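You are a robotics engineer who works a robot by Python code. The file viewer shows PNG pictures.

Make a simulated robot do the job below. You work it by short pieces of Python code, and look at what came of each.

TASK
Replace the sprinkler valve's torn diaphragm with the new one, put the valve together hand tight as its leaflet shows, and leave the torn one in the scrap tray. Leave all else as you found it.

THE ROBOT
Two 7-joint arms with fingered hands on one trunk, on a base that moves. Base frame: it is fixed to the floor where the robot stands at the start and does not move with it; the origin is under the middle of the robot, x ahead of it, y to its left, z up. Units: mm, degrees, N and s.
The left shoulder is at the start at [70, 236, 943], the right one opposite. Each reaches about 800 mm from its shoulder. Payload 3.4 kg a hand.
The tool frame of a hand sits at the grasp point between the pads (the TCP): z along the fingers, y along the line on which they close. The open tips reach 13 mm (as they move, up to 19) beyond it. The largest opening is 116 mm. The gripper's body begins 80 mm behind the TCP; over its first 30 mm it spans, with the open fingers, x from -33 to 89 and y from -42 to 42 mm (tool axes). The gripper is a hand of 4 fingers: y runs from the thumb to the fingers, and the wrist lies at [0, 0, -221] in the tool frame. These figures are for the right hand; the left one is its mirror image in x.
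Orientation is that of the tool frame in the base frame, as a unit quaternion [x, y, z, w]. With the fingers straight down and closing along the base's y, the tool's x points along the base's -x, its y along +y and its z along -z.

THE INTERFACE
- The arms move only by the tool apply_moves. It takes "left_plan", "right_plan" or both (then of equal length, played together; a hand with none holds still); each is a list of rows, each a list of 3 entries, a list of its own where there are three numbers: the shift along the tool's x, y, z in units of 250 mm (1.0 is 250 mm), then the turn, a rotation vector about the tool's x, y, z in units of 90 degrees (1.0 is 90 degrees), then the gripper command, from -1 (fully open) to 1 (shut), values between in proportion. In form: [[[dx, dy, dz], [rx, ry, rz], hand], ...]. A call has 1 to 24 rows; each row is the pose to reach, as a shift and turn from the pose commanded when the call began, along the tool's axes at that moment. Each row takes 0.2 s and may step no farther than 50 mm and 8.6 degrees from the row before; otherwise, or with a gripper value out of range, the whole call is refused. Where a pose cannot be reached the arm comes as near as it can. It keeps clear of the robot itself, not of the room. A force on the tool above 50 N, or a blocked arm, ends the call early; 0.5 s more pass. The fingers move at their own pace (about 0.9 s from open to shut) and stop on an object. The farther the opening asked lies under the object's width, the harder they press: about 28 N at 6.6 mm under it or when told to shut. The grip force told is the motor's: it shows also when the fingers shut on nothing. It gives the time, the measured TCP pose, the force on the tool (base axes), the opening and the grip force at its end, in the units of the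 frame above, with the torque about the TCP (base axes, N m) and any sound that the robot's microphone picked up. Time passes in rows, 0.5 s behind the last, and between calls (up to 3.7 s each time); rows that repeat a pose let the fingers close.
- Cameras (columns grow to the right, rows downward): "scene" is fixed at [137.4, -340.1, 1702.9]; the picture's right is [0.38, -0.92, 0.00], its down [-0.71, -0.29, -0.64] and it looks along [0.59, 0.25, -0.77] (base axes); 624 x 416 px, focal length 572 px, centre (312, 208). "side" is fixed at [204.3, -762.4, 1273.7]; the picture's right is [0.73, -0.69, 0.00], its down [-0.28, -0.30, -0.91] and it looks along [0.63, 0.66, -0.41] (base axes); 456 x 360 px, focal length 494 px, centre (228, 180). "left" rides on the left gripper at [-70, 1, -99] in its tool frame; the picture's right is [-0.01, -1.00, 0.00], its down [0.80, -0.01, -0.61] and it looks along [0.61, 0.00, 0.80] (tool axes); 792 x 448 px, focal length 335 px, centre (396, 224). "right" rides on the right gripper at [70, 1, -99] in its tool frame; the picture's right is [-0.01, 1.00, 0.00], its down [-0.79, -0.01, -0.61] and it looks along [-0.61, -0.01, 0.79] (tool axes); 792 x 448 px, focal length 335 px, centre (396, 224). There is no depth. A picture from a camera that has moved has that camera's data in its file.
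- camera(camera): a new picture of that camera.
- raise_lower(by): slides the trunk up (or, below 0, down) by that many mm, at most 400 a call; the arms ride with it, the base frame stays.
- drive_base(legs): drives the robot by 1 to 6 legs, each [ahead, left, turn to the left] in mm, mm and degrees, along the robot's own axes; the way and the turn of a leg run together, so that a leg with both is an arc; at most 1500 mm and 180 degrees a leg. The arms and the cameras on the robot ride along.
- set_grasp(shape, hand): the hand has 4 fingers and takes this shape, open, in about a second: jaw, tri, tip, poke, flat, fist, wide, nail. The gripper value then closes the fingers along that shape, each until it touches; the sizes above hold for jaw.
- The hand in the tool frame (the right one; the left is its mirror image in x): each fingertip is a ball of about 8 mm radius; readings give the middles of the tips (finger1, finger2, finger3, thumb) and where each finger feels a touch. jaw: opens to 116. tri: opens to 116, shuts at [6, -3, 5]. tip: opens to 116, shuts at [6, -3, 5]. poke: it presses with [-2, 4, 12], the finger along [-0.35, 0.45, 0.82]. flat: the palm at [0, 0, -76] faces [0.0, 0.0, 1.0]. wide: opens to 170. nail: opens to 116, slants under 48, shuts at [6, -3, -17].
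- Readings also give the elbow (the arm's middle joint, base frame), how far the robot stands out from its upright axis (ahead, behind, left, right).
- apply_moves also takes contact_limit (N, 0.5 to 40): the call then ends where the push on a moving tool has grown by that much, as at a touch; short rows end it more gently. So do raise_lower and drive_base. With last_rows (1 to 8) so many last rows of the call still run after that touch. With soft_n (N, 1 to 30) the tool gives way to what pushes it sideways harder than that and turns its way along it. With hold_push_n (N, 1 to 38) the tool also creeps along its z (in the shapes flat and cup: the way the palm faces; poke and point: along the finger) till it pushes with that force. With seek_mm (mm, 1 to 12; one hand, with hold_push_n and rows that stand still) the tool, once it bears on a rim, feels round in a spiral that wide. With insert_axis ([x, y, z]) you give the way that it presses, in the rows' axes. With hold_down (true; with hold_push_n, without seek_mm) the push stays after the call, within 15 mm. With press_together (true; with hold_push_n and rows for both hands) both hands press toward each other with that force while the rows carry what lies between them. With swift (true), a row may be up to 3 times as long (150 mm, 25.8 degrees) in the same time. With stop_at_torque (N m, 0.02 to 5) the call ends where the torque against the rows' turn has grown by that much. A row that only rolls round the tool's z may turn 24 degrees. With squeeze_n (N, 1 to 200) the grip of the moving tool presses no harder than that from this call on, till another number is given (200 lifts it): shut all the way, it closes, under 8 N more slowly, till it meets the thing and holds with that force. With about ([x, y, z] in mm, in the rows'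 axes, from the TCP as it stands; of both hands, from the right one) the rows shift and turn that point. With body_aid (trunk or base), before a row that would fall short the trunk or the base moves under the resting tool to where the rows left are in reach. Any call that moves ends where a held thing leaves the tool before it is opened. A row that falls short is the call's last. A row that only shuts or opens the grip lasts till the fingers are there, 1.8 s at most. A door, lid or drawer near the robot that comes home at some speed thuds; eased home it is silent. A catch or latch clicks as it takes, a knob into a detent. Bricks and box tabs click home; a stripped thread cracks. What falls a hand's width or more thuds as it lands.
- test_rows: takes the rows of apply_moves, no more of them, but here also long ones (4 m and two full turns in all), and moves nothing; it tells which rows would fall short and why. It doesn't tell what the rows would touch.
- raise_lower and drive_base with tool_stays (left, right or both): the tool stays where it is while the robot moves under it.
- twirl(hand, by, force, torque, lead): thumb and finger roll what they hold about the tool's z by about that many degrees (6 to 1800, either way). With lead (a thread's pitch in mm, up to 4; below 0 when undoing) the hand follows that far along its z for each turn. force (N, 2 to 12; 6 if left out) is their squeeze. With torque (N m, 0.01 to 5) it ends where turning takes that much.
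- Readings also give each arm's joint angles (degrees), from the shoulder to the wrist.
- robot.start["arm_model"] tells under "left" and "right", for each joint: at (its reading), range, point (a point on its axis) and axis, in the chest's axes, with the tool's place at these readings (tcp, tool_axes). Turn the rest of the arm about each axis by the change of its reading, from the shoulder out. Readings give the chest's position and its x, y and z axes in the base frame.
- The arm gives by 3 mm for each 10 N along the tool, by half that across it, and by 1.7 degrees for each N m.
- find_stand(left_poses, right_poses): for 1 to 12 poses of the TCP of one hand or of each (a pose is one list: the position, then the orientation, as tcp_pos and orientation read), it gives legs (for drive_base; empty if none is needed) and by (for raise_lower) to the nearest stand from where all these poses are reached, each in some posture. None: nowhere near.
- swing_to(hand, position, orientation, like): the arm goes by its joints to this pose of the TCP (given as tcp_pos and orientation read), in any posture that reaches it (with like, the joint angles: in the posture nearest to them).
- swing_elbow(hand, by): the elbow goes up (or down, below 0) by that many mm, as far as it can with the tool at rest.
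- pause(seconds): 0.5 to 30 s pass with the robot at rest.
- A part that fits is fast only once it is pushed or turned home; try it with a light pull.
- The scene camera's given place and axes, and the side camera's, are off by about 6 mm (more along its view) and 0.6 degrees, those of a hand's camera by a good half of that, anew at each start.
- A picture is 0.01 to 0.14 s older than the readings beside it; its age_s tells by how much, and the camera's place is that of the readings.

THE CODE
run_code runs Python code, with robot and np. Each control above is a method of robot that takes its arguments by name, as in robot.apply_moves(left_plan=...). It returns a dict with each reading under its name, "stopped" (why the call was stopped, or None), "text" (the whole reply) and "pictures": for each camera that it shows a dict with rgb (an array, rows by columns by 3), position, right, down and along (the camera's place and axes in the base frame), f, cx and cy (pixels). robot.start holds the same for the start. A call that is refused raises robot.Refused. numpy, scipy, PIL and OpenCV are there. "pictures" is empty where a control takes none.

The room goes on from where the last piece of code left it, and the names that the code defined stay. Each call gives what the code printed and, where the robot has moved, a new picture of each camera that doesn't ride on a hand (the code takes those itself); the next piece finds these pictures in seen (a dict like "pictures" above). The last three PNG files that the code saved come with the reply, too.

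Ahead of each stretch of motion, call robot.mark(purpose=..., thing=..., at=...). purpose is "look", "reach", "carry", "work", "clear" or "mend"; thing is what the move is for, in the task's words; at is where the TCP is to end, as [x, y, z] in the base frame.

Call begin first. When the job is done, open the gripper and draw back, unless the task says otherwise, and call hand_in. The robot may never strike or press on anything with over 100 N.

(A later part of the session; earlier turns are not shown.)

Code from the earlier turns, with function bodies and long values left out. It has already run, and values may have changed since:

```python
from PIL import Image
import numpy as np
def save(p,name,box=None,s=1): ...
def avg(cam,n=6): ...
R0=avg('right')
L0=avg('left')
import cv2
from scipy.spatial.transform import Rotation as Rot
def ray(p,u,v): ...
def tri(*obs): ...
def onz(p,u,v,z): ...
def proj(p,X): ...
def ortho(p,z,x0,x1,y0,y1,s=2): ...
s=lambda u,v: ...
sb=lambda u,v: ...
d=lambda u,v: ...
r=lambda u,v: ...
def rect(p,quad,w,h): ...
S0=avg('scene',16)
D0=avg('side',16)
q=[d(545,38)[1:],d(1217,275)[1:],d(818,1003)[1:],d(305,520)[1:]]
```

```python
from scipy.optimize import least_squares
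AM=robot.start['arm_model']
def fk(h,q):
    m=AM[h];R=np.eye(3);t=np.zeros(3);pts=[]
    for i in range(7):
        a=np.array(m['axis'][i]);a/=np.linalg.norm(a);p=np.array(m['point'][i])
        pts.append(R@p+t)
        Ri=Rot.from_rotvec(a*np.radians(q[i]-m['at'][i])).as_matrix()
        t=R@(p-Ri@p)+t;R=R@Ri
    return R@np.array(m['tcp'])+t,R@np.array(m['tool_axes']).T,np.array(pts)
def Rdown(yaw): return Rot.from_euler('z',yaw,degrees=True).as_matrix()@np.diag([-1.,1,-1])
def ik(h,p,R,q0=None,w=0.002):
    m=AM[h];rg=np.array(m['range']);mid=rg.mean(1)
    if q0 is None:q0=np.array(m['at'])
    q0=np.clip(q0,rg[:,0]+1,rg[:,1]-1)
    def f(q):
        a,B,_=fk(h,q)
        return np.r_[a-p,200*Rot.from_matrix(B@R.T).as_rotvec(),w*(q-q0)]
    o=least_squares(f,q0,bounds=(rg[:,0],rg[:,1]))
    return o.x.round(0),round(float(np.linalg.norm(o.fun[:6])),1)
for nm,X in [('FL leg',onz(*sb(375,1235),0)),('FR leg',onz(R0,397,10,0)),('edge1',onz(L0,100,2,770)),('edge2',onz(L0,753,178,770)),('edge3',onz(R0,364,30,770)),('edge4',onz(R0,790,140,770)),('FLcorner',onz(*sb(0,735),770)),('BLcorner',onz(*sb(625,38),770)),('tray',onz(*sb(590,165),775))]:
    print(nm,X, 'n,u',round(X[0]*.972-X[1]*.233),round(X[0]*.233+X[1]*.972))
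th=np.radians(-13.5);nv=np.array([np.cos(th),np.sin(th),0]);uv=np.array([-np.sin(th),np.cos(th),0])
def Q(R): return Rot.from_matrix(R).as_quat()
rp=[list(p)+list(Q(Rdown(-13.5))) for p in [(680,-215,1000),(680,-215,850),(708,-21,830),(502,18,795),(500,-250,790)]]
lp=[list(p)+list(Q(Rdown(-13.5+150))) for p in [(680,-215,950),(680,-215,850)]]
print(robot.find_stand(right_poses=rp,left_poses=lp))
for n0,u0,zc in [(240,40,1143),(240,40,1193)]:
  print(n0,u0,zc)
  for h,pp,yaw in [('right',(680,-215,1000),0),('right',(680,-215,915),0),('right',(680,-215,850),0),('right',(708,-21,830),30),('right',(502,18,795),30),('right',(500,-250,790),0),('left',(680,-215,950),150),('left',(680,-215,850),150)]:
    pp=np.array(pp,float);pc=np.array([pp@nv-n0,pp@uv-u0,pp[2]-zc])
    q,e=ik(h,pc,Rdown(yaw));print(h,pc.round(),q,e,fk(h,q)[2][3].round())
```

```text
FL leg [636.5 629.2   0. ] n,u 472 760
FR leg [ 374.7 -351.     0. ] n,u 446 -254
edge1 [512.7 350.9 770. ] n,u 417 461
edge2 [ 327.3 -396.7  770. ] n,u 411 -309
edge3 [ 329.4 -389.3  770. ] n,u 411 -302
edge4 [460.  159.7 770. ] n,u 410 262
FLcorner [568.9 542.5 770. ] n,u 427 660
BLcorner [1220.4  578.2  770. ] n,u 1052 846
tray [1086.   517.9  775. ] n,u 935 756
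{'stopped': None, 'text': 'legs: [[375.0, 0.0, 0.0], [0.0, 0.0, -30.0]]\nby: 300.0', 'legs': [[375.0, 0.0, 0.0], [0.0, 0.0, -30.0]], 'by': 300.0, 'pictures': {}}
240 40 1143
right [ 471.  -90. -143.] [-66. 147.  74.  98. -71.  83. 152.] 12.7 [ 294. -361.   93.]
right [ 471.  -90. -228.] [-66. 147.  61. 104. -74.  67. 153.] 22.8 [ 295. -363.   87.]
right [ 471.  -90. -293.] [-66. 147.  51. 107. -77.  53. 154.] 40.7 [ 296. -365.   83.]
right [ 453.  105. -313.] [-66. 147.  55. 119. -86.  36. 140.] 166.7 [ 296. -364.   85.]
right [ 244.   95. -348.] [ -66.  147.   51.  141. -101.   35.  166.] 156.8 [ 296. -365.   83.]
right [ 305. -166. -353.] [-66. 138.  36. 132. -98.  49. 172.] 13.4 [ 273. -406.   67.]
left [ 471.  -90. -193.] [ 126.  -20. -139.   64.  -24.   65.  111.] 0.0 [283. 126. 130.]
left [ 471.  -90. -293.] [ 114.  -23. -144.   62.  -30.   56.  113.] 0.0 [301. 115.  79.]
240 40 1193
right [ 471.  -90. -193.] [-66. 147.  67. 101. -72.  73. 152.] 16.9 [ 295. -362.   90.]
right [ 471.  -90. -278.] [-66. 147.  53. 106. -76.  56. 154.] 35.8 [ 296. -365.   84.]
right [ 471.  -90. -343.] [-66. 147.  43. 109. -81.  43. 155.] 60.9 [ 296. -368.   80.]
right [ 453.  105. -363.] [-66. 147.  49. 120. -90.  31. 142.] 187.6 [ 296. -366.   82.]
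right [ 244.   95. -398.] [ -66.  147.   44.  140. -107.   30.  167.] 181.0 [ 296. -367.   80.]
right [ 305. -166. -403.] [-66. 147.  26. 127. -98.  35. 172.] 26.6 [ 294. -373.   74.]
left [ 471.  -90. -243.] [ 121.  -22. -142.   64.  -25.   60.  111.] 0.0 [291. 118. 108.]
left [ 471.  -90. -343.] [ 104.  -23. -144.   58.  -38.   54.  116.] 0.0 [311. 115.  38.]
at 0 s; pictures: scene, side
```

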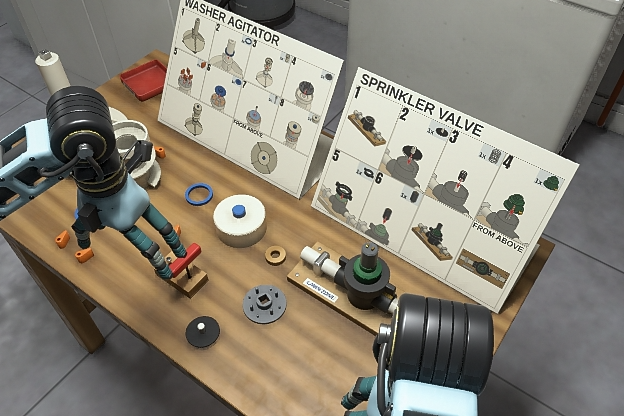

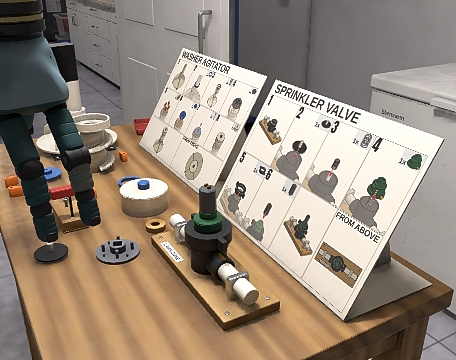

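```python
def ikbest(h,p,R,n=12,seed=0):
    m=AM[h];rg=np.array(m['range']);mid=rg.mean(1);half=(rg[:,1]-rg[:,0])/2
    rs=np.random.RandomState(seed);out=[]
    def f(q):
        a,B,_=fk(h,q)
        return np.r_[a-p,200*Rot.from_matrix(B@R.T).as_rotvec(),1.0*((q-mid)/half)**3]
    for i in range(n):
        o=least_squares(f,mid+half*rs.uniform(-.7,.7,7),bounds=(rg[:,0],rg[:,1]),max_nfev=100)
        if np.linalg.norm(o.fun[:6])<1: out.append((round(o.cost,3),o.x.round(0)))
    out.sort(key=lambda t:t[0]);res=[]
    for c,q in out:
        if all(np.abs(q-r[1]).max()>30 for r in res):res.append((c,q))
    return res
for n0,u0,zc in [(250,30,1143)]:
  for h,pp,yaw in [('right',(680,-215,1000),0),('right',(680,-215,850),0),('right',(708,-21,830),30),('right',(502,18,795),30),('right',(500,-250,790),0),('left',(680,-215,950),150),('left',(680,-215,850),150)]:
    pp=np.array(pp,float);pc=np.array([pp@nv-n0,pp@uv-u0,pp[2]-zc])
    print(h,pc.round())
    for c,q in ikbest(h,pc,Rdown(yaw),8)[:3]: print('   ',c,q,fk(h,q)[2][3].round())
```

```text
right [ 461.  -80. -143.]
    0.197 [108.  29. -98.  96. 106. -89. -25.] [ 310. -343.   75.]
    0.415 [ 117.   27. -110.   96.  -66.   82.  153.] [ 300. -335.  108.]
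right [ 461.  -80. -293.]
    0.115 [ 85.  30. -97.  96.  85. -81. -23.] [ 318. -347.  -24.]
    0.415 [  88.   29. -100.   96.  -93.   79.  157.] [ 321. -343.  -13.]
right [ 443.  115. -313.]
    0.282 [ 79.  -9. -94.  63.  81. -83. -47.] [ 328. -164.  -52.]
    0.402 [ 82.  -9. -98.  63. -94.  81. 133.] [ 331. -164.  -40.]
right [ 234.  105. -348.]
    0.261 [  73.   -5. -103.  105.   70.  -84.   -8.] [ 324. -184.  -84.]
    0.795 [  64.   -3.  -97.  105. -116.   91.  169.] [ 311. -193. -121.]
right [ 295. -156. -353.]
    0.331 [ 64.  57. -94. 135.  61. -83.  -9.] [ 223. -449.  -77.]
    0.854 [  44.   55.  -74.  135. -124.   91.  166.] [ 199. -443. -123.]
left [ 461.  -80. -193.]
    0.255 [ 98.  -2. -95.  70.  99. -88. -49.] [338. 199.  36.]
    0.328 [ 103.   -3. -101.   70.  -74.   84.  130.] [334. 195.  56.]
left [ 461.  -80. -293.]
    0.216 [ 83.  -3. -95.  68.  85. -83. -49.] [337. 194. -35.]
    0.319 [ 86.  -3. -99.  68. -90.  80. 131.] [339. 194. -23.]
at 0 s; pictures: none, as the robot has not moved
```

```python
q0=np.array(AM['right']['at'])
for tgt in [(440,-90,-100)]:
  for c,q1 in ikbest('right',np.array(tgt,float),Rdown(0),10)[:3]:
    print(c,q1)
    for t in np.linspace(0,1,9):
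        p,R_,pts=fk('right',q0+(q1-q0)*t);print('   ',p.round(),R_[:,2].round(2),pts[3].round())
print(robot.test_rows(right_plan=[[[-0.4,1.0,1.0],[0,0,0],-1]])['text'])
```

```text
0.238 [115.  32. -98.  99. 112. -92. -24.]
    [ 344. -352.  146.] [ 0. -0. -1.] [  75. -389.  228.]
    [ 396. -352.  168.] [ 0.43  0.55 -0.72] [  38. -443.  177.]
    [ 444. -388.  234.] [ 0.68  0.73 -0.07] [  30. -483.  113.]
    [ 498. -461.  262.] [0.77 0.48 0.42] [  54. -505.   50.]
    [ 582. -489.  213.] [0.88 0.17 0.45] [ 103. -508.    6.]
    [ 665. -402.  121.] [0.98 0.16 0.12] [ 167. -492.  -10.]
    [ 670. -234.   28.] [ 0.86  0.38 -0.35] [ 228. -459.    4.]
    [ 573. -103.  -54.] [ 0.45  0.42 -0.79] [ 274. -412.   45.]
    [441. -89. -97.] [-0.  0. -1.] [ 293. -356.  102.]
0.444 [ 125.   30. -110.   99.  -60.   84.  153.]
    [ 344. -352.  146.] [ 0. -0. -1.] [  75. -389.  228.]
    [ 325. -432.  111.] [ 0.12  0.22 -0.97] [  34. -445.  175.]
    [ 332. -463.   47.] [ 0.19  0.43 -0.88] [  27. -485.  108.]
    [ 366. -439.  -15.] [ 0.17  0.59 -0.79] [  54. -506.   45.]
    [ 411. -369.  -54.] [ 0.07  0.69 -0.72] [ 108. -507.    4.]
    [ 443. -272.  -68.] [-0.06  0.68 -0.73] [ 174. -489.   -4.]
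    [ 450. -178.  -72.] [-0.15  0.56 -0.82] [ 234. -454.   22.]
    [ 443. -110.  -83.] [-0.13  0.32 -0.94] [ 271. -405.   73.]
    [442. -87. -98.] [ 0.    0.02 -1.  ] [ 278. -348.  136.]
every row is in reach
right fingertips at the last pose, as now bent (base frame): [[429.0, -37.0, 833.0], [467.0, -37.0, 833.0], [467.0, -169.0, 833.0], [429.0, -169.0, 833.0]]
at 0 s; pictures: scene, side
```

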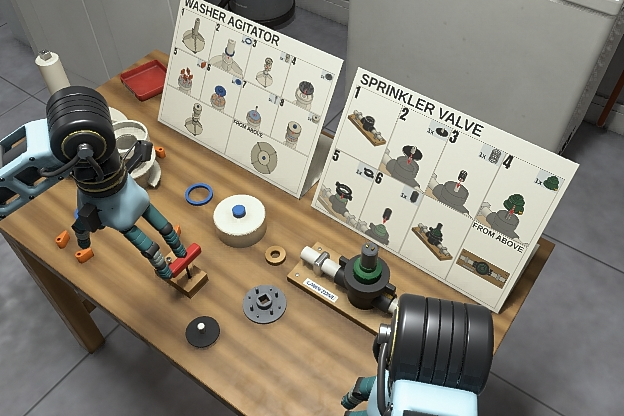

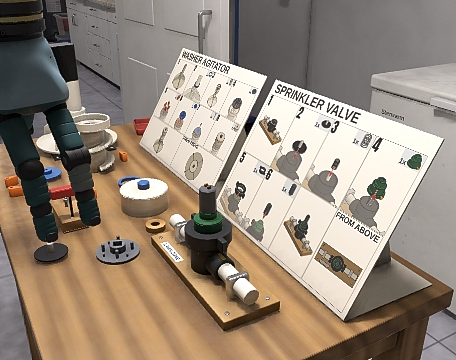

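```python
robot.mark(purpose="reach",thing="the valve's solenoid",at=[660,-210,1030])
r1=robot.raise_lower(by=200)
r1=robot.drive_base(legs=[[252,0,-13.7]])
print(r1['text'])
R1=avg('right');L1=avg('left')
save(R1,'a.png',s=1.5);save(L1,'b.png',s=1.5)
```

```text
t: 5.4
left_tcp_pos: [723.6, -76.8, 1254.9]
left_orientation: [0.12, 0.993, 0.001, -0.002]
left_ft_force: [0.1, 0.3, 0.0]
left_wrist_torque: [0.01, -0.01, 0.0]
left_finger_gap: 115.7
left_grip_force: 0.1
left_shape: jaw
left_fingertips: [[-19.7, 66.3, 5.5], [19.3, 66.2, 5.5], [19.4, -65.7, 5.2], [-19.5, -65.5, 5.3]]
left_joint angles: [134.5, 8.7, -99.4, 50.9, -52.9, 115.3, -43.0]
left_elbow: [567.3, 148.6, 1332.1]
right_tcp_pos: [504.3, -458.0, 1285.4]
right_orientation: [0.12, 0.993, 0.001, -0.001]
right_ft_force: [0.2, 0.2, -1.5]
right_wrist_torque: [0.01, 0.01, 0.01]
right_finger_gap: 116.1
right_grip_force: 0.0
right_shape: jaw
right_fingertips: [[19.1, 66.1, 4.8], [-19.4, 65.7, 4.8], [-18.3, -66.0, 6.2], [18.7, -65.8, 4.6]]
right_joint angles: [4.9, 144.0, 19.1, 81.8, -34.6, 112.6, 101.1]
right_elbow: [232.9, -425.1, 1373.3]
trunk travel left (down, up): [-649.0, 291.0]
robot x, y, heading: [247.9, -32.6, -13.7]
stands out: [568.0, 263.0, 319.0, 462.0]
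chest position: [252.0, -32.9, 1141.7]
chest axes: [[0.9711, -0.2385, -0.0032], [0.2385, 0.9711, 0.0011], [0.0028, -0.0018, 1.0]]
at 5 s; pictures: scene, side, a.png, b.png
```

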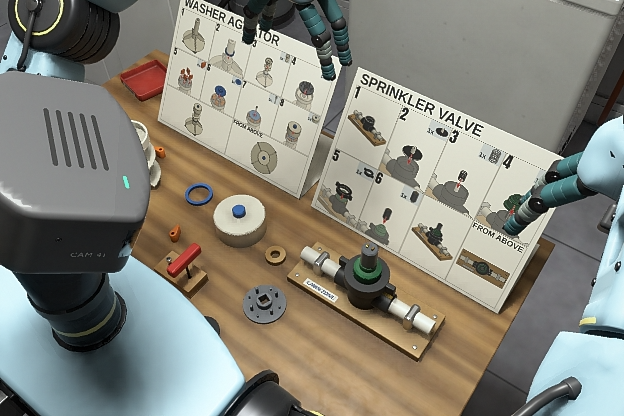

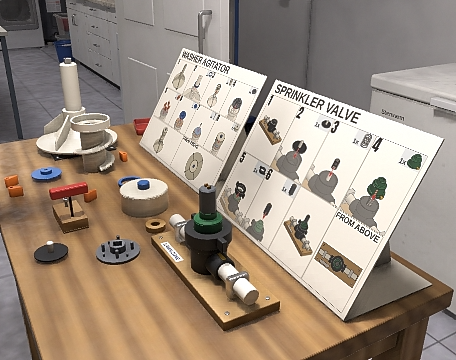

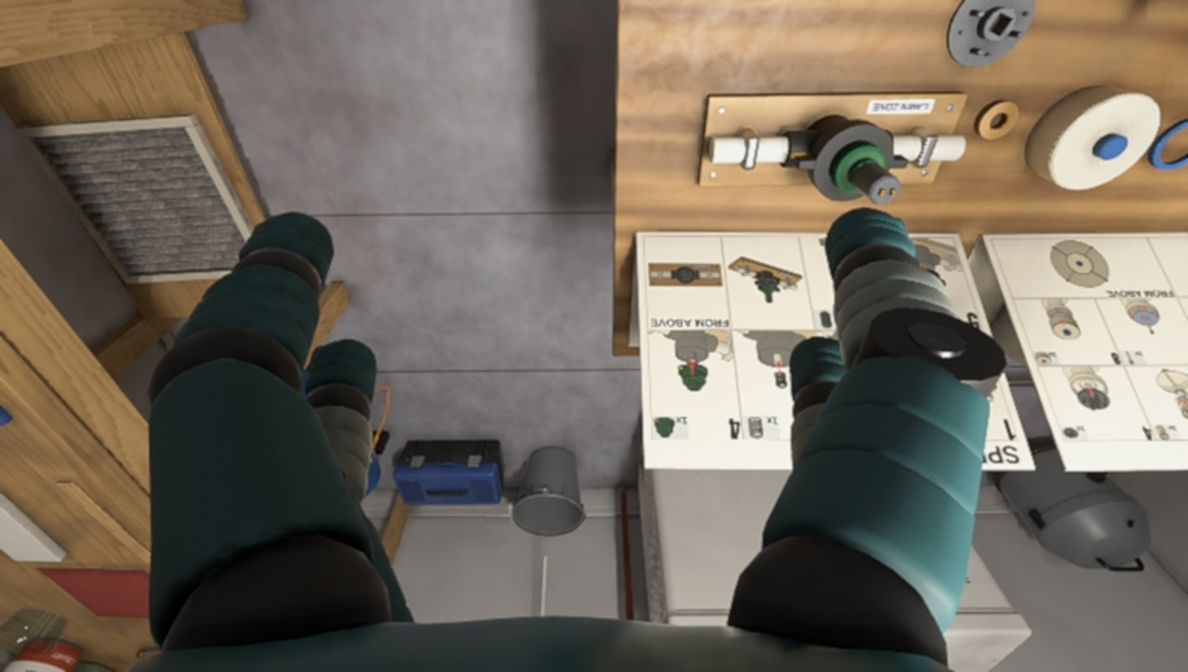

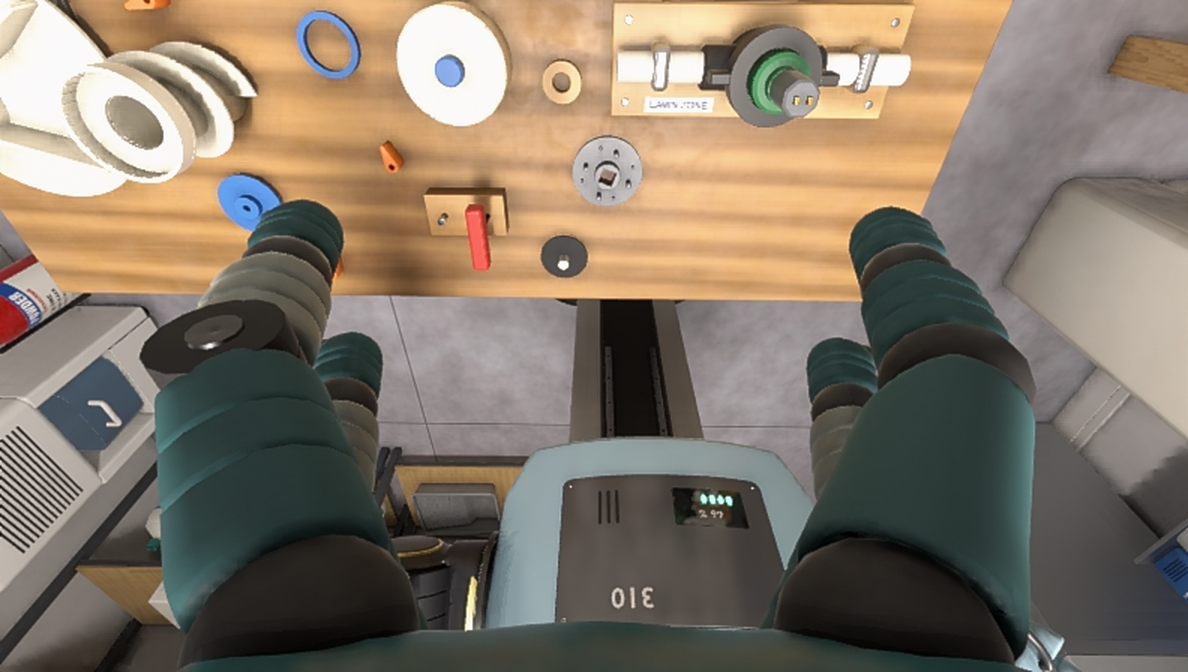

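```python
S1=avg('scene',8);D1=avg('side',8)
from PIL import ImageDraw
def crop(p,box,sc,grid=10,marks=None,gamma=1.0):
    a=(255*(np.asarray(p['rgb'],float)/255)**gamma).clip(0,255).astype(np.uint8)
    im=Image.fromarray(a).crop(box);im=im.resize((int(im.width*sc),int(im.height*sc)),Image.BICUBIC)
    dr=ImageDraw.Draw(im)
    if grid:
        for u in range((box[0]//grid+1)*grid,box[2],grid):
            dr.line([((u-box[0])*sc,0),((u-box[0])*sc,6)],fill=(255,0,0));dr.text(((u-box[0])*sc+2,6),str(u),fill=(255,0,0))
        for v in range((box[1]//grid+1)*grid,box[3],grid):
            dr.line([(0,(v-box[1])*sc),(6,(v-box[1])*sc)],fill=(255,0,0));dr.text((8,(v-box[1])*sc-4),str(v),fill=(255,0,0))
    if marks is not None:
        for u,v in marks:
            x,y=(u-box[0])*sc,(v-box[1])*sc;dr.ellipse([x-1.2,y-1.2,x+1.2,y+1.2],fill=(255,0,255))
    return im
crop(S1,(220,190,460,370),6,20).save('a.png')
crop(L1,(280,0,620,200),5,20).save('b.png')
crop(R1,(450,0,790,170),5,20).save('c.png')
```

```text
at 5 s; pictures: a.png, b.png, c.png
```

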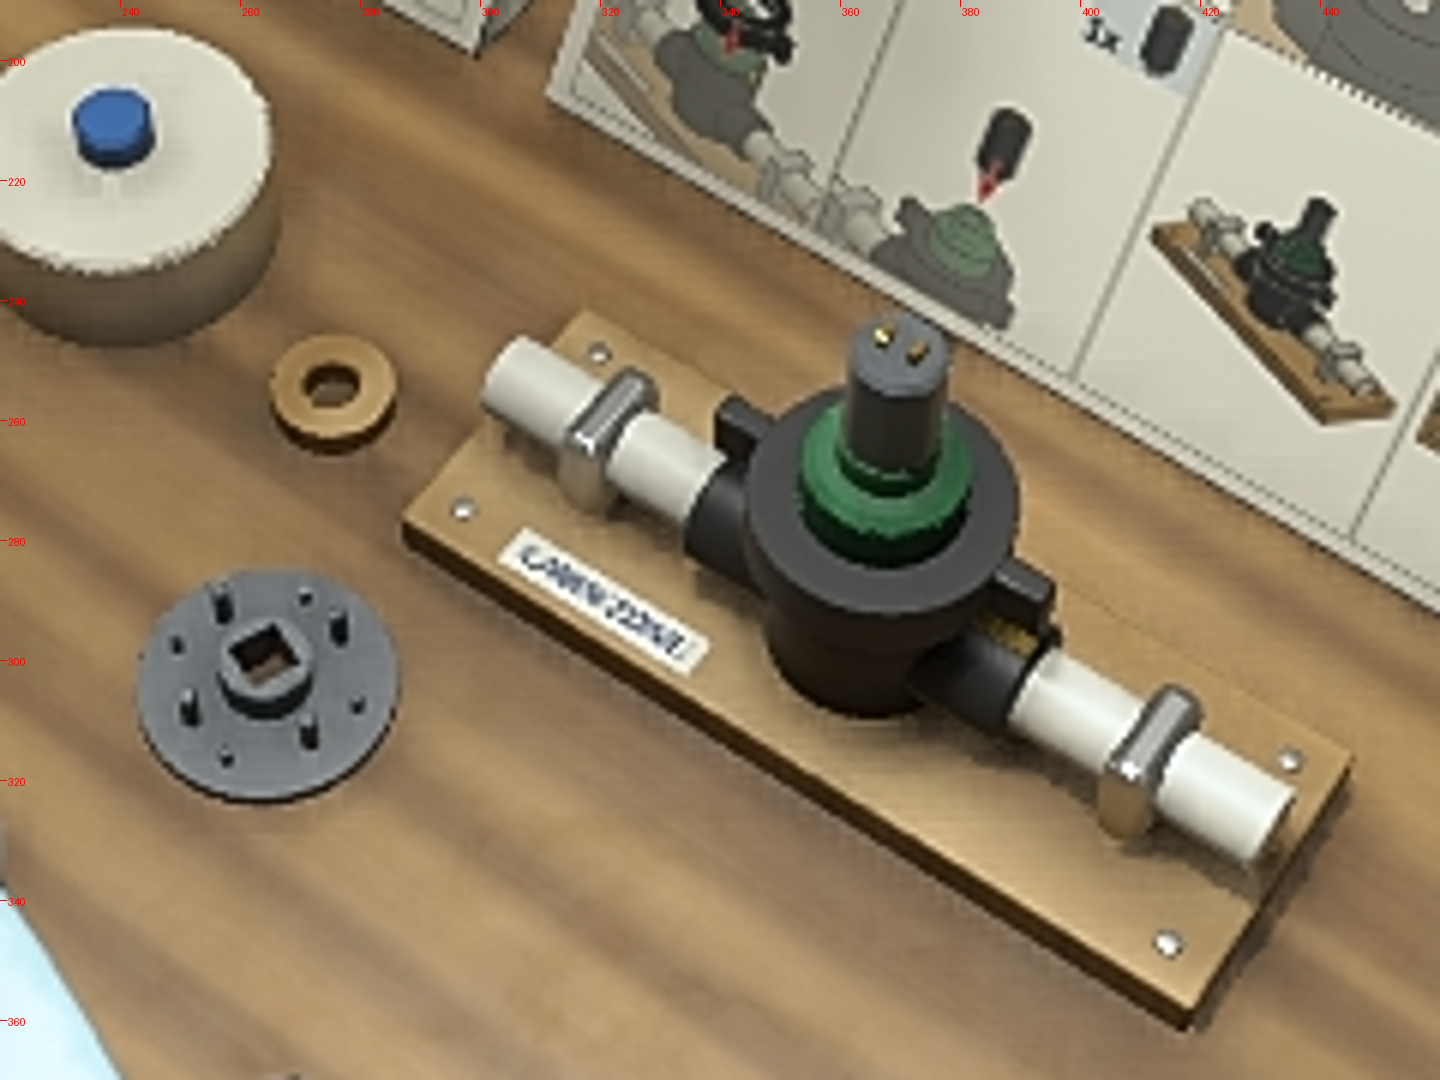

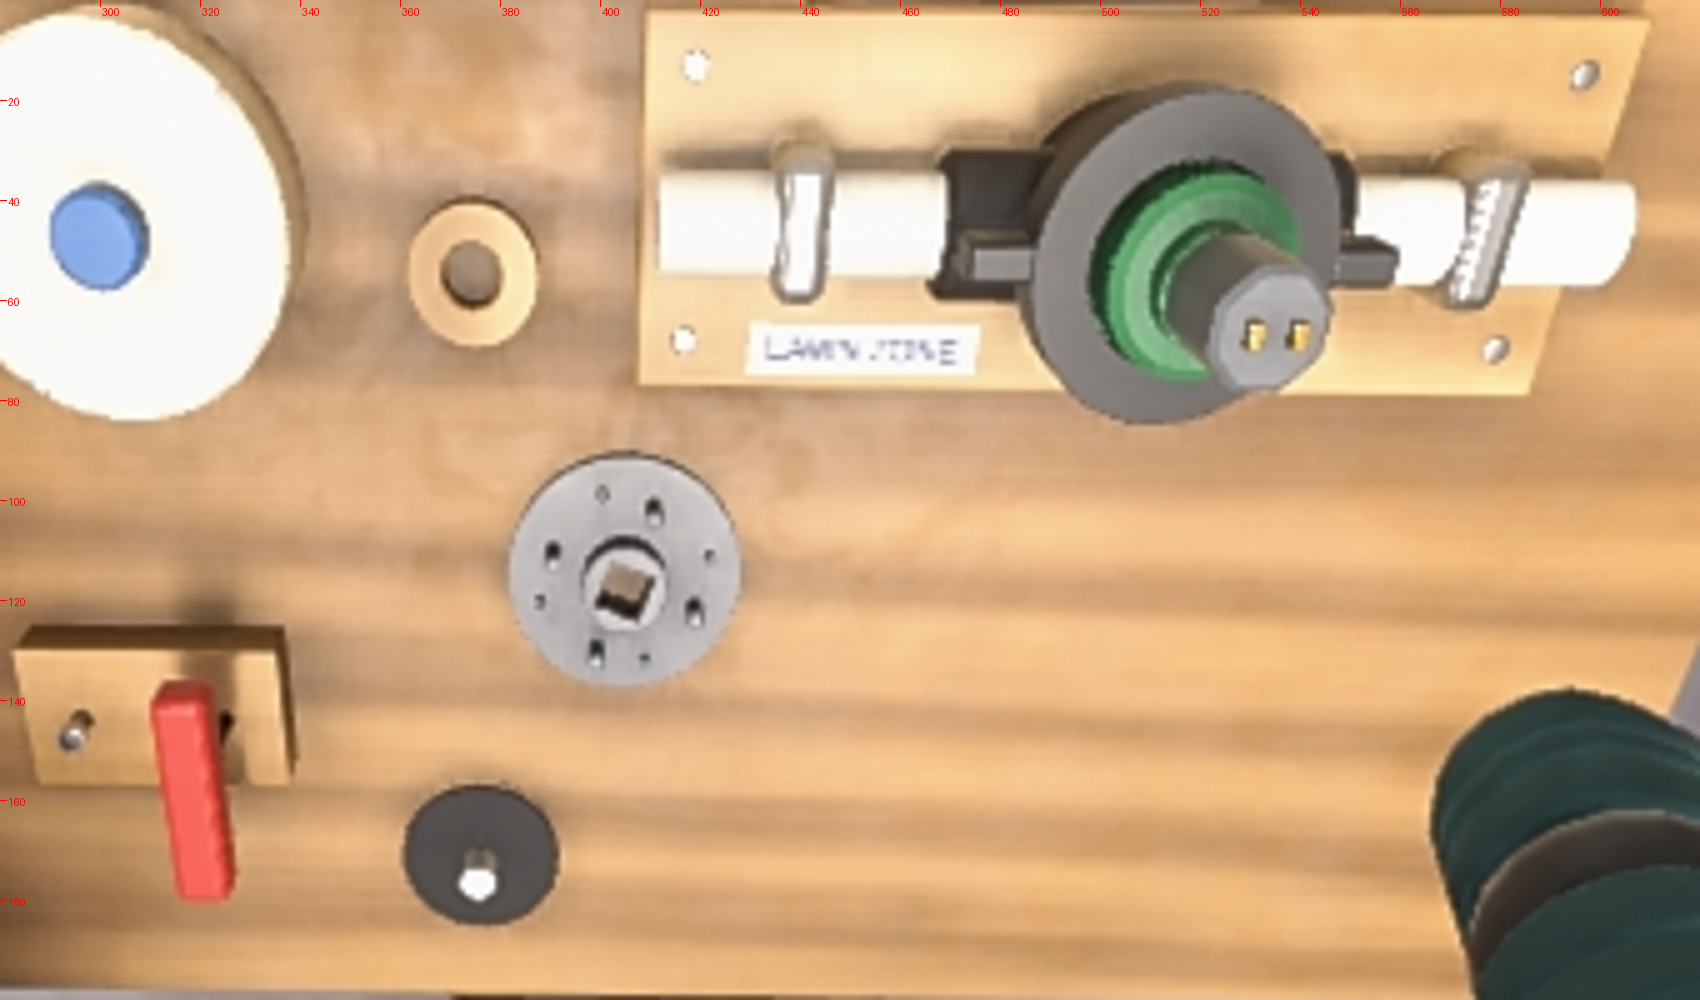

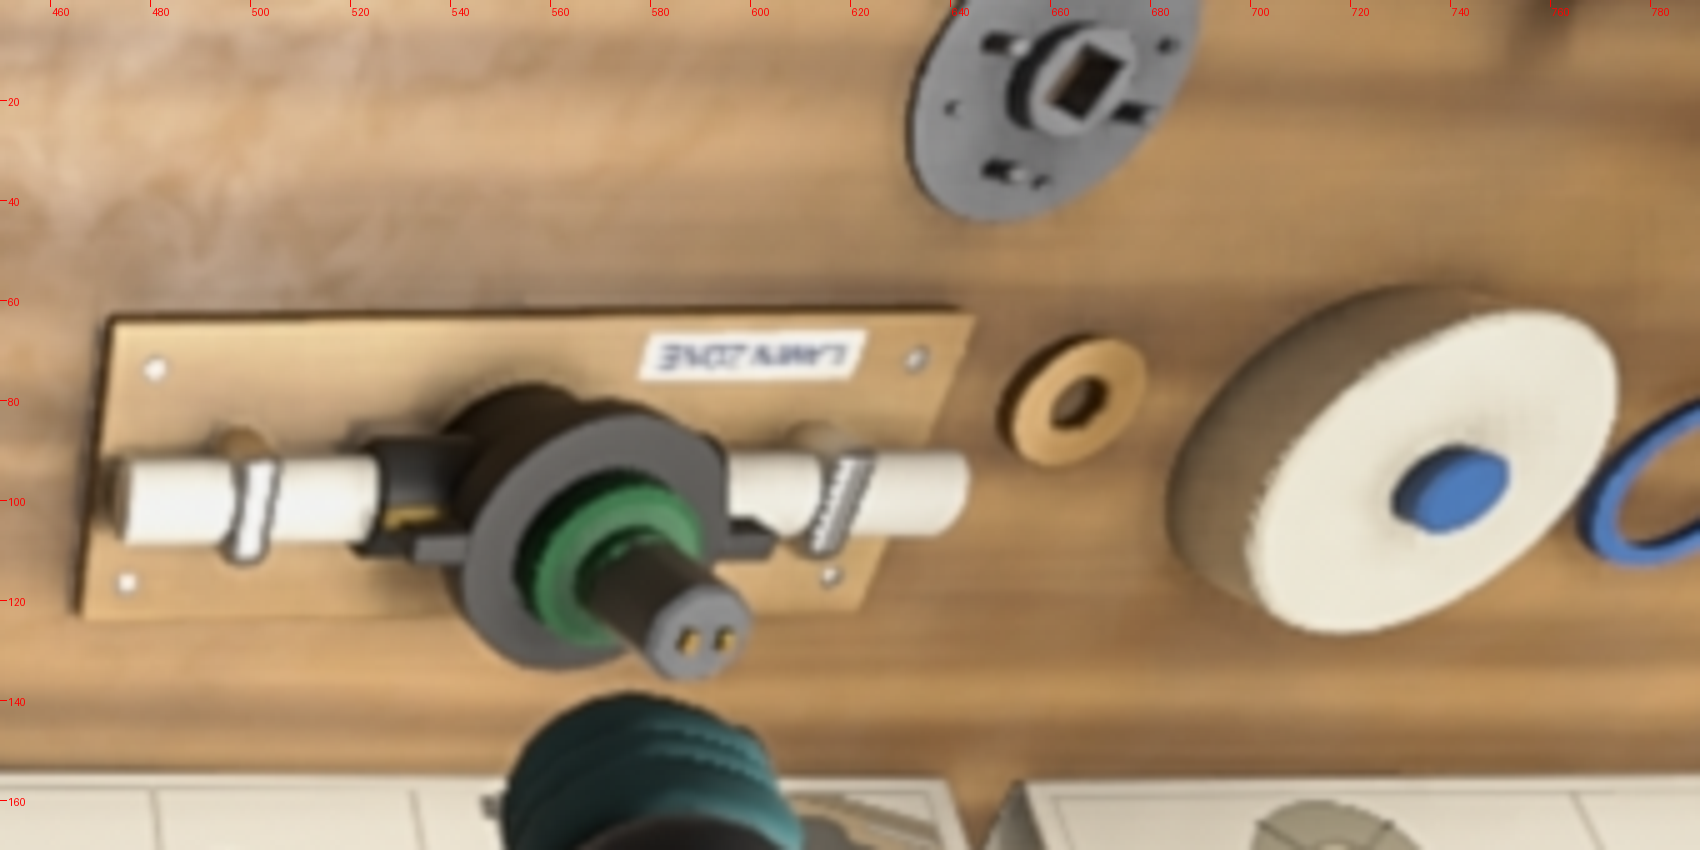

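```python
V={'S0':(S0,'scene'),'S1':(S1,'scene'),'D0':(D0,'side'),'R0':(R0,'right'),'R1':(R1,'right'),'L0':(L0,'left'),'L1':(L1,'left')}
OBS=[]
def add(view,org,sc,sig=0.4,**pts):
    for k,(x,y) in pts.items(): OBS.append((view,k,org[0]+x/sc,org[1]+y/sc,sig))
add('S1',(220,190),6,sFL=(463,510),sFR=(1168,944),sBL=(598,354),sBR=(1291,761),sol=(900,356),wood=(334,388),knob=(113,118),gsq=(264,655),cFL=(403,518),cFR=(1187,1009),cBR=(1355,757),cBL=(585,309))
add('L1',(280,0),5,sFL=(683,340),sFR=(1496,349),sBL=(696,65),sBR=(1585,75),sol=(1271,327),wood=(473,274),knob=(97,241),gsq=(624,594),dia=(478,883),cFL=(639,384),cFR=(1528,394),cBR=(1650,20),cBL=(647,11))
add('R1',(450,0),5,sFL=(917,359),sFR=(156,369),sBL=(830,576),sBR=(127,583),sol=(702,634),wood=(1080,401),knob=(1460,491),gsq=(1087,82),cFL=(975,316),cFR=(112,324),cBR=(82,619),cBL=(858,610))
add('D0',(140,70),4,sol=(270,475),sFR=(348,973),sFL=(83,670),sBR=(510,913),wood=(62,615),cFR=(336,1010),cBR=(560,926),cFL=(46,667),lTR=(1217,275),lTL=(545,38))
add('D0',(0,100),4,knob=(574,332),dia=(201,570),gsq=(471,571))
add('R0',(370,130),3.5,sol=(447,762),dia=(1089,173),sFR=(133,381))
add('L0',(0,0),1.5,0.7,dia=(681,38))
add('S0',(0,40),4,dia=(804,1144))
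add('S0',(290,50),4,lTR=(1158,459),lTL=(275,68))
add('R1',(0,0),1.5,0.8,lTR=(645,468),lTL=(1034,470))
CAL={c:np.zeros(6) for c in ['scene','side','left','right']}
def corr(p,c,e=None):
    B=np.array([p['right'],p['down'],p['along']],float).T
    U,_,Vt=np.linalg.svd(B);B=U@Vt
    c=np.array(c)+(0 if e is None else e)
    q=dict(p);q['position']=np.array(p['position'])+B@c[:3];B2=B@Rot.from_rotvec(np.radians(c[3:])).as_matrix()
    q['right'],q['down'],q['along']=B2.T
    return q
PT={};VE={}
def BA(extra=None,verbose=True):
    names=sorted({o[1] for o in OBS});cams=list(CAL);hv=[v for v in V if V[v][1] in('left','right')]
    for n in names:
        if n not in PT: PT[n]=tri(*[(V[o[0]][0],o[2],o[3]) for o in OBS if o[1]==n])[0]
    x0=np.r_[np.concatenate([CAL[c] for c in cams]),np.concatenate([VE.get(v,np.zeros(6)) for v in hv]),np.concatenate([PT[n] for n in names])]
    def un(x):
        C={c:x[6*i:6*i+6] for i,c in enumerate(cams)};k=24
        E={v:x[k+6*i:k+6*i+6] for i,v in enumerate(hv)};k+=6*len(hv)
        return C,E,{n:x[k+3*i:k+3*i+3] for i,n in enumerate(names)}
    def f(x):
        C,E,P_=un(x);cv={v:corr(V[v][0],C[V[v][1]],E.get(v)) for v in V}
        r=[(proj(cv[v],P_[n])-(u,w))/sg for v,n,u,w,sg in OBS]
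        for c in cams: r.append(C[c]/(np.array([4,4,7,.4,.4,.4]) if c in('scene','side') else np.array([2.2,2.2,3.5,.25,.25,.25])))
        for v in hv: r.append(E[v]/(np.array([2,2,2,.2,.2,.2]) if v in('R0','L0') else np.array([.5,.5,.5,.1,.1,.1])))
        r.append(np.array([P_[k][2]-P_['sFL'][2] for k in('sFR','sBL','sBR')])/.2)
        if extra: r.append(extra(P_,cv))
        return np.concatenate(r)
    o=least_squares(f,x0,loss='soft_l1',f_scale=2)
    C,E,P_=un(o.x);CAL.update(C);VE.update(E);PT.update(P_)
    if verbose:
        print('cost',o.cost)
        for c in cams:print(c,CAL[c].round(2))
        cov=np.linalg.inv(o.jac.T@o.jac);sd=un(np.sqrt(np.diag(cov)))[2]
        for n in names:print(n,PT[n].round(1),sd[n].round(1))
        for i,ob in enumerate(OBS):
            e=o.fun[2*i:2*i+2]*ob[4]
            if np.abs(e).max()>1:print('res',ob[:2],e.round(1))
        print({v:E[v].round(2) for v in hv})
BA()
def cv(v): return corr(V[v][0],CAL[V[v][1]],VE.get(v))
print(np.mean([PT[k] for k in('sFL','sFR','sBL','sBR')],0))
```

```text
cost 12.84763285540667
scene [ 3.14  2.41  1.31 -0.53  0.05  0.42]
side [-0.23 -0.45 -3.13  0.07  0.09  0.09]
left [ 0.15 -0.47  0.37 -0.04 -0.01 -0.2 ]
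right [ 1.3   0.31 -1.65 -0.18  0.06  0.  ]
cBL [ 750.5 -100.1  793.7] [2.7 2.3 3.6]
cBR [ 685.1 -372.1  792.2] [2.5 2.1 3.4]
cFL [655.3 -77.5 792.9] [2.5 2.4 3.5]
cFR [ 589.1 -349.   793.2] [2.3 2.  3.4]
dia [499.8  16.8 803.6] [2.4 2.6 3.4]
gsq [592.6 -59.6 797.4] [2.4 2.4 3.4]
knob [736.   60.  833.5] [2.7 2.8 3.5]
lTL [ 985.   -88.3 1041.7] [3.9 2.8 3.3]
lTR [ 879. -496. 1041.] [3.1 2.2 2.9]
sBL [ 735.  -111.1  793.9] [2.6 2.3 3.3]
sBR [ 675.6 -355.1  793.9] [2.5 2.  3.3]
sFL [664.8 -93.8 793.9] [2.5 2.3 3.3]
sFR [ 605.8 -337.6  793.9] [2.3 2.  3.3]
sol [ 670.5 -224.2  938.1] [2.2 1.9 2.7]
wood [695.7 -34.4 787. ] [2.6 2.5 3.6]
{'R0': array([ 0.28, -0.12,  0.68, -0.03, -0.08, -0.07]), 'R1': array([ 0.05,  0.02, -0.08, -0.02,  0.03,  0.02]), 'L0': array([-0.22,  0.09,  0.09, -0.01, -0.01, -0.01]), 'L1': array([ 0.02, -0.03,  0.  , -0.  ,  0.  , -0.03])}
[ 670.27511018 -224.39622785  793.86843094]
at 5 s; pictures: none, as the robot has not moved
```

```python
AX=np.array([670.4,-224.3])
def circ(c,z,r,n=48): 
    a=np.linspace(0,2*np.pi,n,endpoint=False);return np.c_[c[0]+r*np.cos(a),c[1]+r*np.sin(a),np.full(n,z)]
def view(p,X,half,sc,circs=(),gamma=0.6,grid=10):
    u,v=proj(p,X);h=half if np.ndim(half) else (half,half)
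    box=(int(u-h[0]),int(v-h[1]),int(u+h[0]),int(v+h[1]))
    mk=np.concatenate([proj(p,c) for c in circs]) if len(circs) else None
    return crop(p,box,sc,grid,mk,gamma)
def side_by(ims,name):
    W=sum(i.width for i in ims);H=max(i.height for i in ims);o=Image.new('RGB',(W,H));x=0
    for i in ims:o.paste(i,(x,0));x+=i.width
    o.save(name)
cs=[circ(AX,938,14),circ(AX,898,15),circ(AX,890,25),circ(AX,872,41),circ(AX,852,41),circ(AX,793.5,30)]
X=np.r_[AX,865]
side_by([view(cv('D0'),X,(40,55),9,cs),view(cv('S1'),X,(40,55),9,cs)],'a.png')
side_by([view(cv('D0'),X,(40,55),9),view(cv('S1'),X,(40,55),9)],'b.png')
side_by([view(cv('R0'),X,(45,55),8,cs),view(cv('L1'),X,(50,55),8,cs)],'c.png')
```

```text
at 5 s; pictures: a.png, b.png, c.png
```

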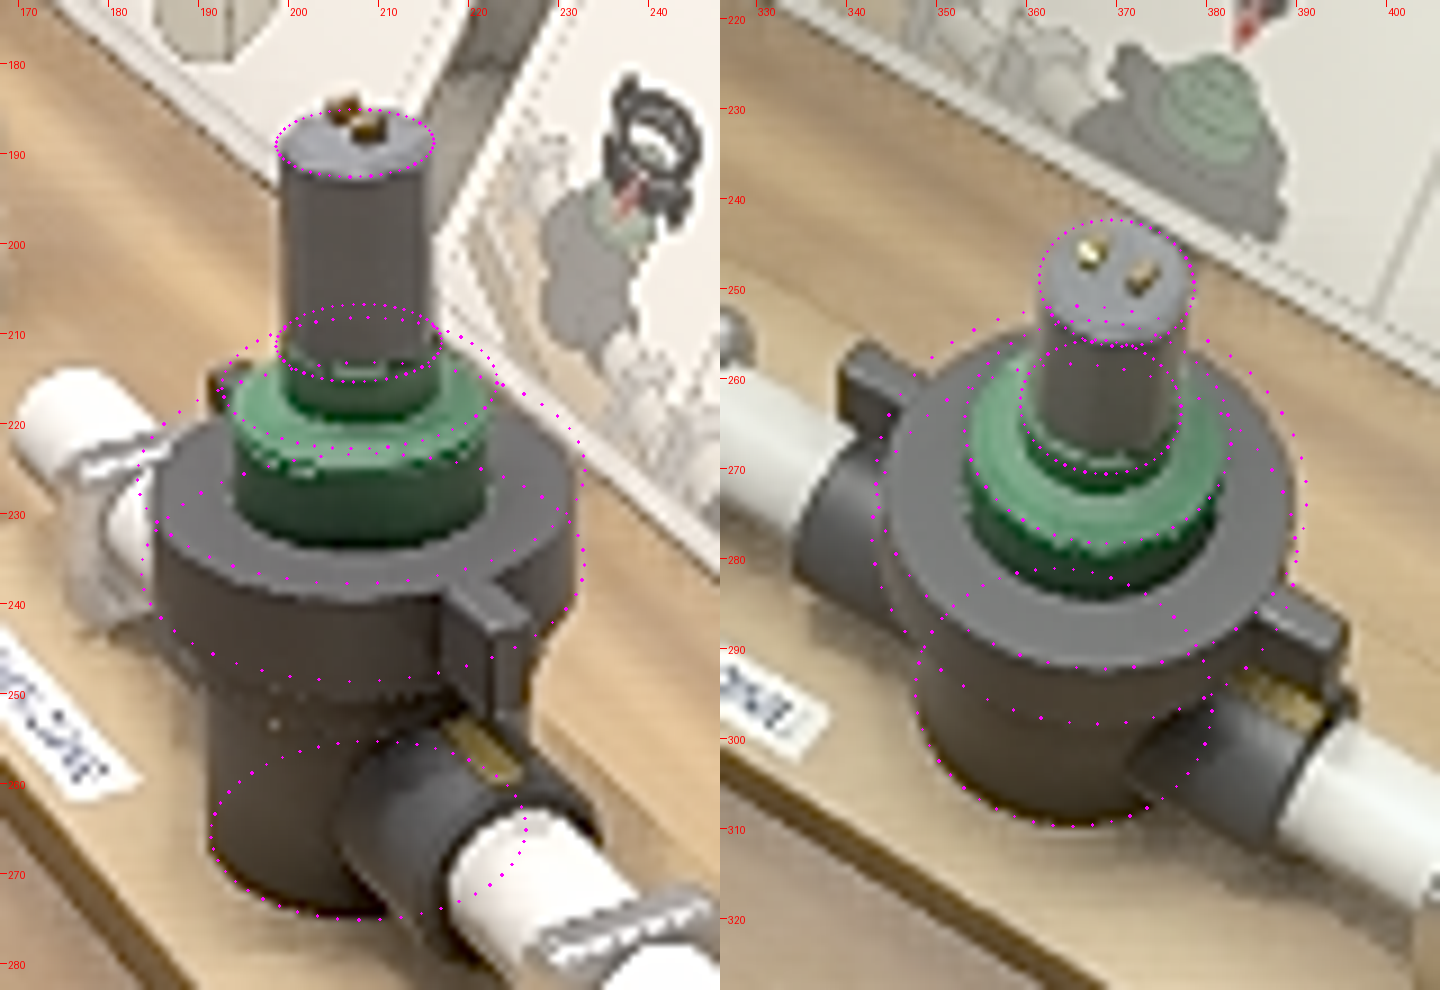

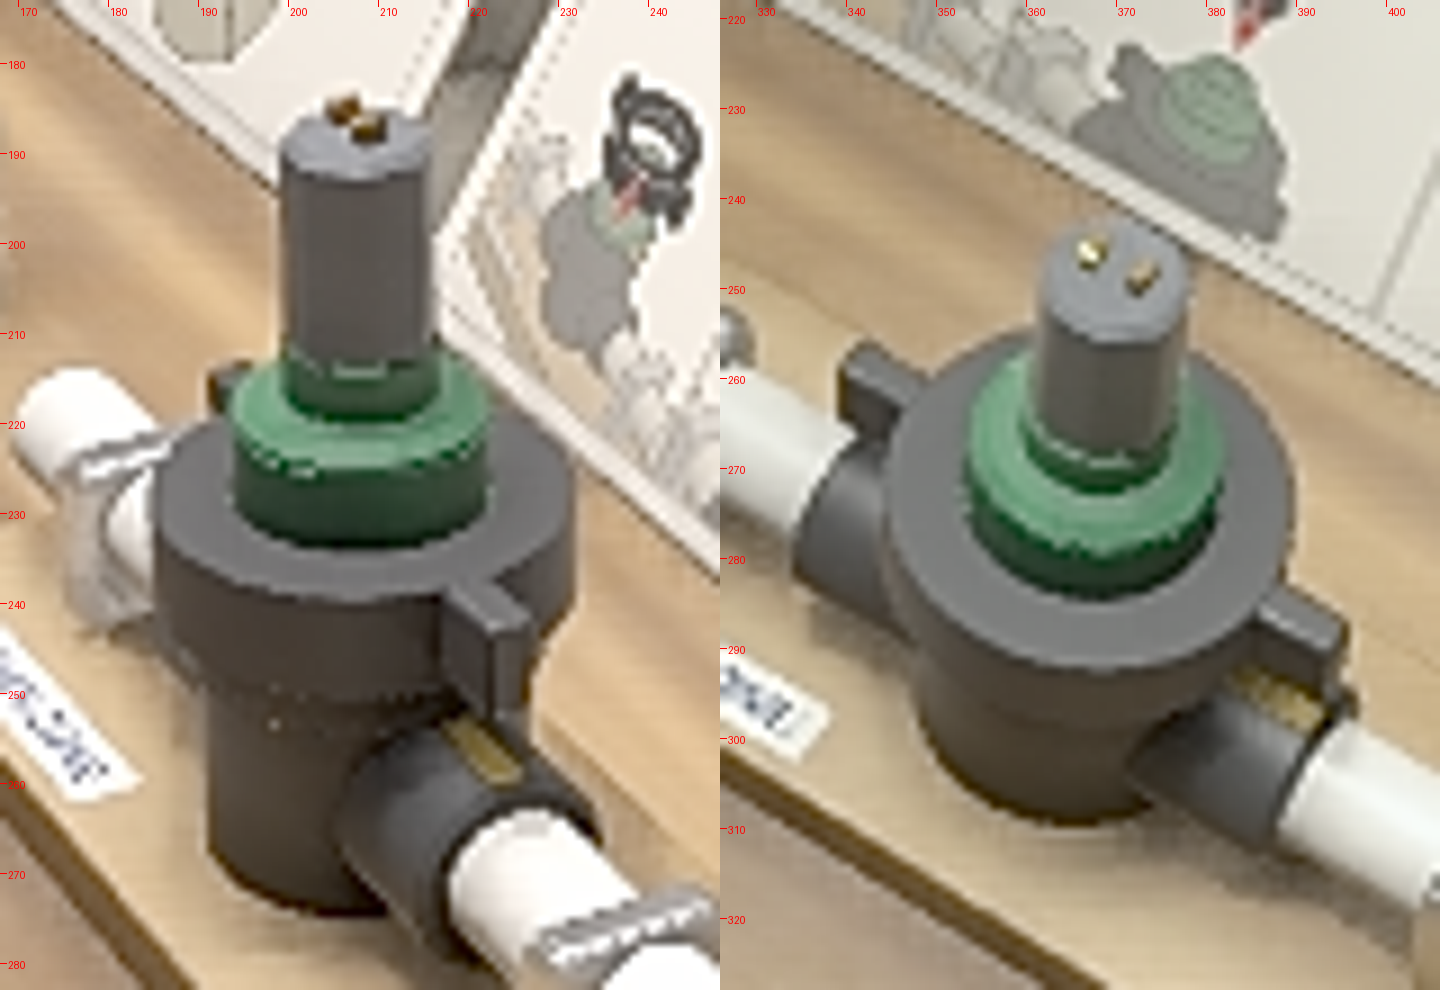

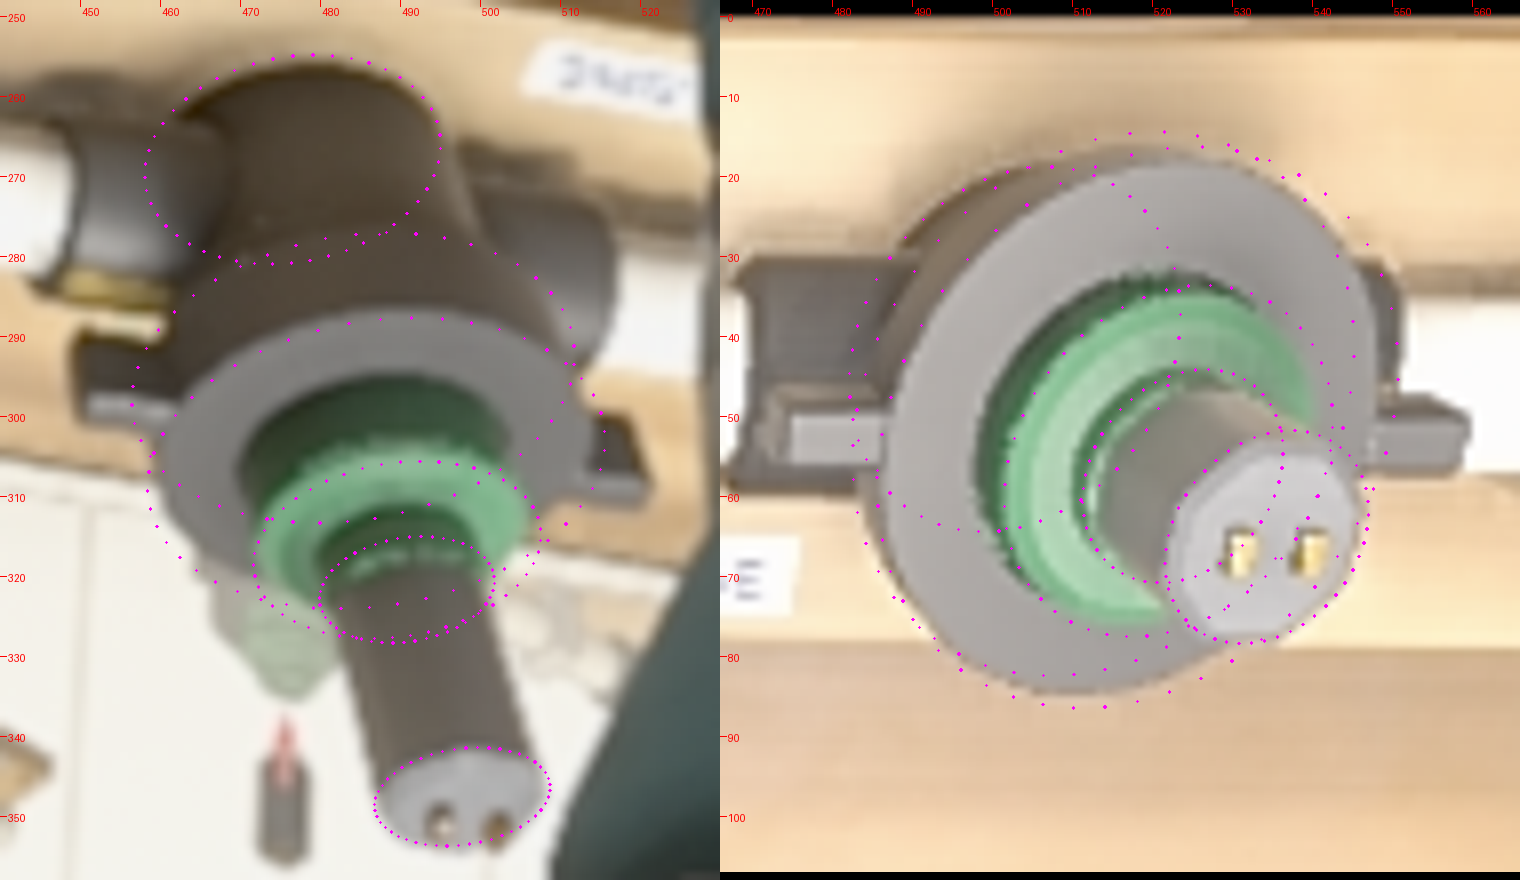

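```python
H=-13.6;th=np.radians(H);nv=np.array([np.cos(th),np.sin(th),0]);uv=np.array([-np.sin(th),np.cos(th),0]);ez=np.array([0,0,1.])
def Rd(yaw): return Rdown(H+yaw)
ST={'last':r1};GR={'left':-1,'right':-1};CMD={}
def pose(h,r=None):
    r=r or ST['last'];return np.array(r[h+'_tcp_pos'],float),Rot.from_quat(r[h+'_orientation']).as_matrix()
def yawof(R): return (np.degrees(np.arctan2(-R[1,0],-R[0,0]))-H+180)%360-180
def show(r,h):
    p,R=pose(h,r)
    print(h,'t',r['t'],'stop:',r['stopped'],'\n  p',p,'yaw %.1f'%yawof(R),'z',R[:,2].round(3),'F',r[h+'_ft_force'],'T',r[h+'_wrist_torque'],'gap',r[h+'_finger_gap'],'grip',r[h+'_grip_force'],'\n  tips',r[h+'_fingertips'],'\n  q',r[h+'_joint angles'],'trunk',r['chest position'][2])
    known=('t:','left_','right_','trunk','robot x','stands','chest')
    for l in r['text'].split('\n'):
        if not l.startswith(known) or ('touch' in l and l.startswith(h)) or ('mean' in l and l.startswith(h)): print('  |',l)
def g_of(gap): return float(np.clip(1-2*gap/116,-1,1))
def path(p0,yaw0,wps,vmax=42,wmax=8.0,nmin=2,n=None,rnd=25):
    """wps: list of (pos,yaw). rounded polyline, eased. returns list of (pos,yaw)"""
    K=np.array([np.r_[p0,yaw0]]+[np.r_[p,y] for p,y in wps],float)
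    w=np.array([1/vmax]*3+[1/wmax])
    D=[K[0]]
    for i in range(1,len(K)):
        if i<len(K)-1:
            a=K[i-1]-K[i];b=K[i+1]-K[i]
            fa=min(.45,rnd/max(np.linalg.norm(a[:3]),1e-6));fb=min(.45,rnd/max(np.linalg.norm(b[:3]),1e-6))
            A=K[i]+a*fa;B=K[i]+b*fb
            for t in np.linspace(0,1,9):D.append((1-t)**2*A+2*t*(1-t)*K[i]+t*t*B)
        else:D.append(K[i])
    D=np.array(D);dd=np.diff(D,axis=0)*w
    seg=np.maximum(np.linalg.norm(dd[:,:3],axis=1),np.abs(dd[:,3]))+1e-9;S=np.r_[0,np.cumsum(seg)]
    if n is None:n=max(nmin,int(np.ceil(S[-1]+1.6)))
    v=np.ones(n)
    if n>=5:v[0]=v[-1]=.45;v[1]=v[-2]=.8
    elif n>=3:v[0]=v[-1]=.6
    ss=np.cumsum(v)/v.sum()*S[-1]
    out=np.array([np.interp(ss,S,D[:,k]) for k in range(4)]).T
    return [(o[:3],o[3]) for o in out]
def rows(h,poses,grips):
    p0,R0_=CMD.get(h) or pose(h)
    out=[];prev=np.zeros(3)
    for (p,R),g in zip(poses,grips):
        out.append([list(map(float,R0_.T@(p-p0)/250)),list(map(float,Rot.from_matrix(R0_.T@R).as_rotvec()/(np.pi/2))),float(g)])
    return out
def play(plans,**kw):
    """plans: {hand:(poses,grips)}"""
    r=robot.apply_moves(**{h+'_plan':rows(h,*v) for h,v in plans.items()},**kw)
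    ST['last']=r
    for h,(ps,gs) in plans.items():
        GR[h]=gs[-1]
        CMD[h]=None if r['stopped'] else ps[-1]
    return r
robot.mark(purpose="reach",thing="the valve's solenoid",at=[670,-224,925])
r=robot.set_grasp(shape='tri',hand='left');ST['last']=r;show(r,'left')
save(robot.camera(camera='left')['pictures']['left'],'a.png',s=1.3)
```

```text
left t 6.3 stop: None 
  p [ 722.3  -76.  1254.1] yaw -0.2 z [-0.002  0.002 -1.   ] F [0.5, 0.4, -0.8] T [0.01, -0.01, 0.0] gap 115.7 grip 0.0 
  tips [[-19.7, 66.3, 5.5], [19.3, 66.2, 5.5], [19.4, -65.7, 5.2], [-19.5, -65.5, 5.3]] 
  q [134.5, 8.7, -99.4, 51.0, -52.9, 115.3, -42.9] trunk 1142.5
at 6 s; pictures: scene, side, a.png
```

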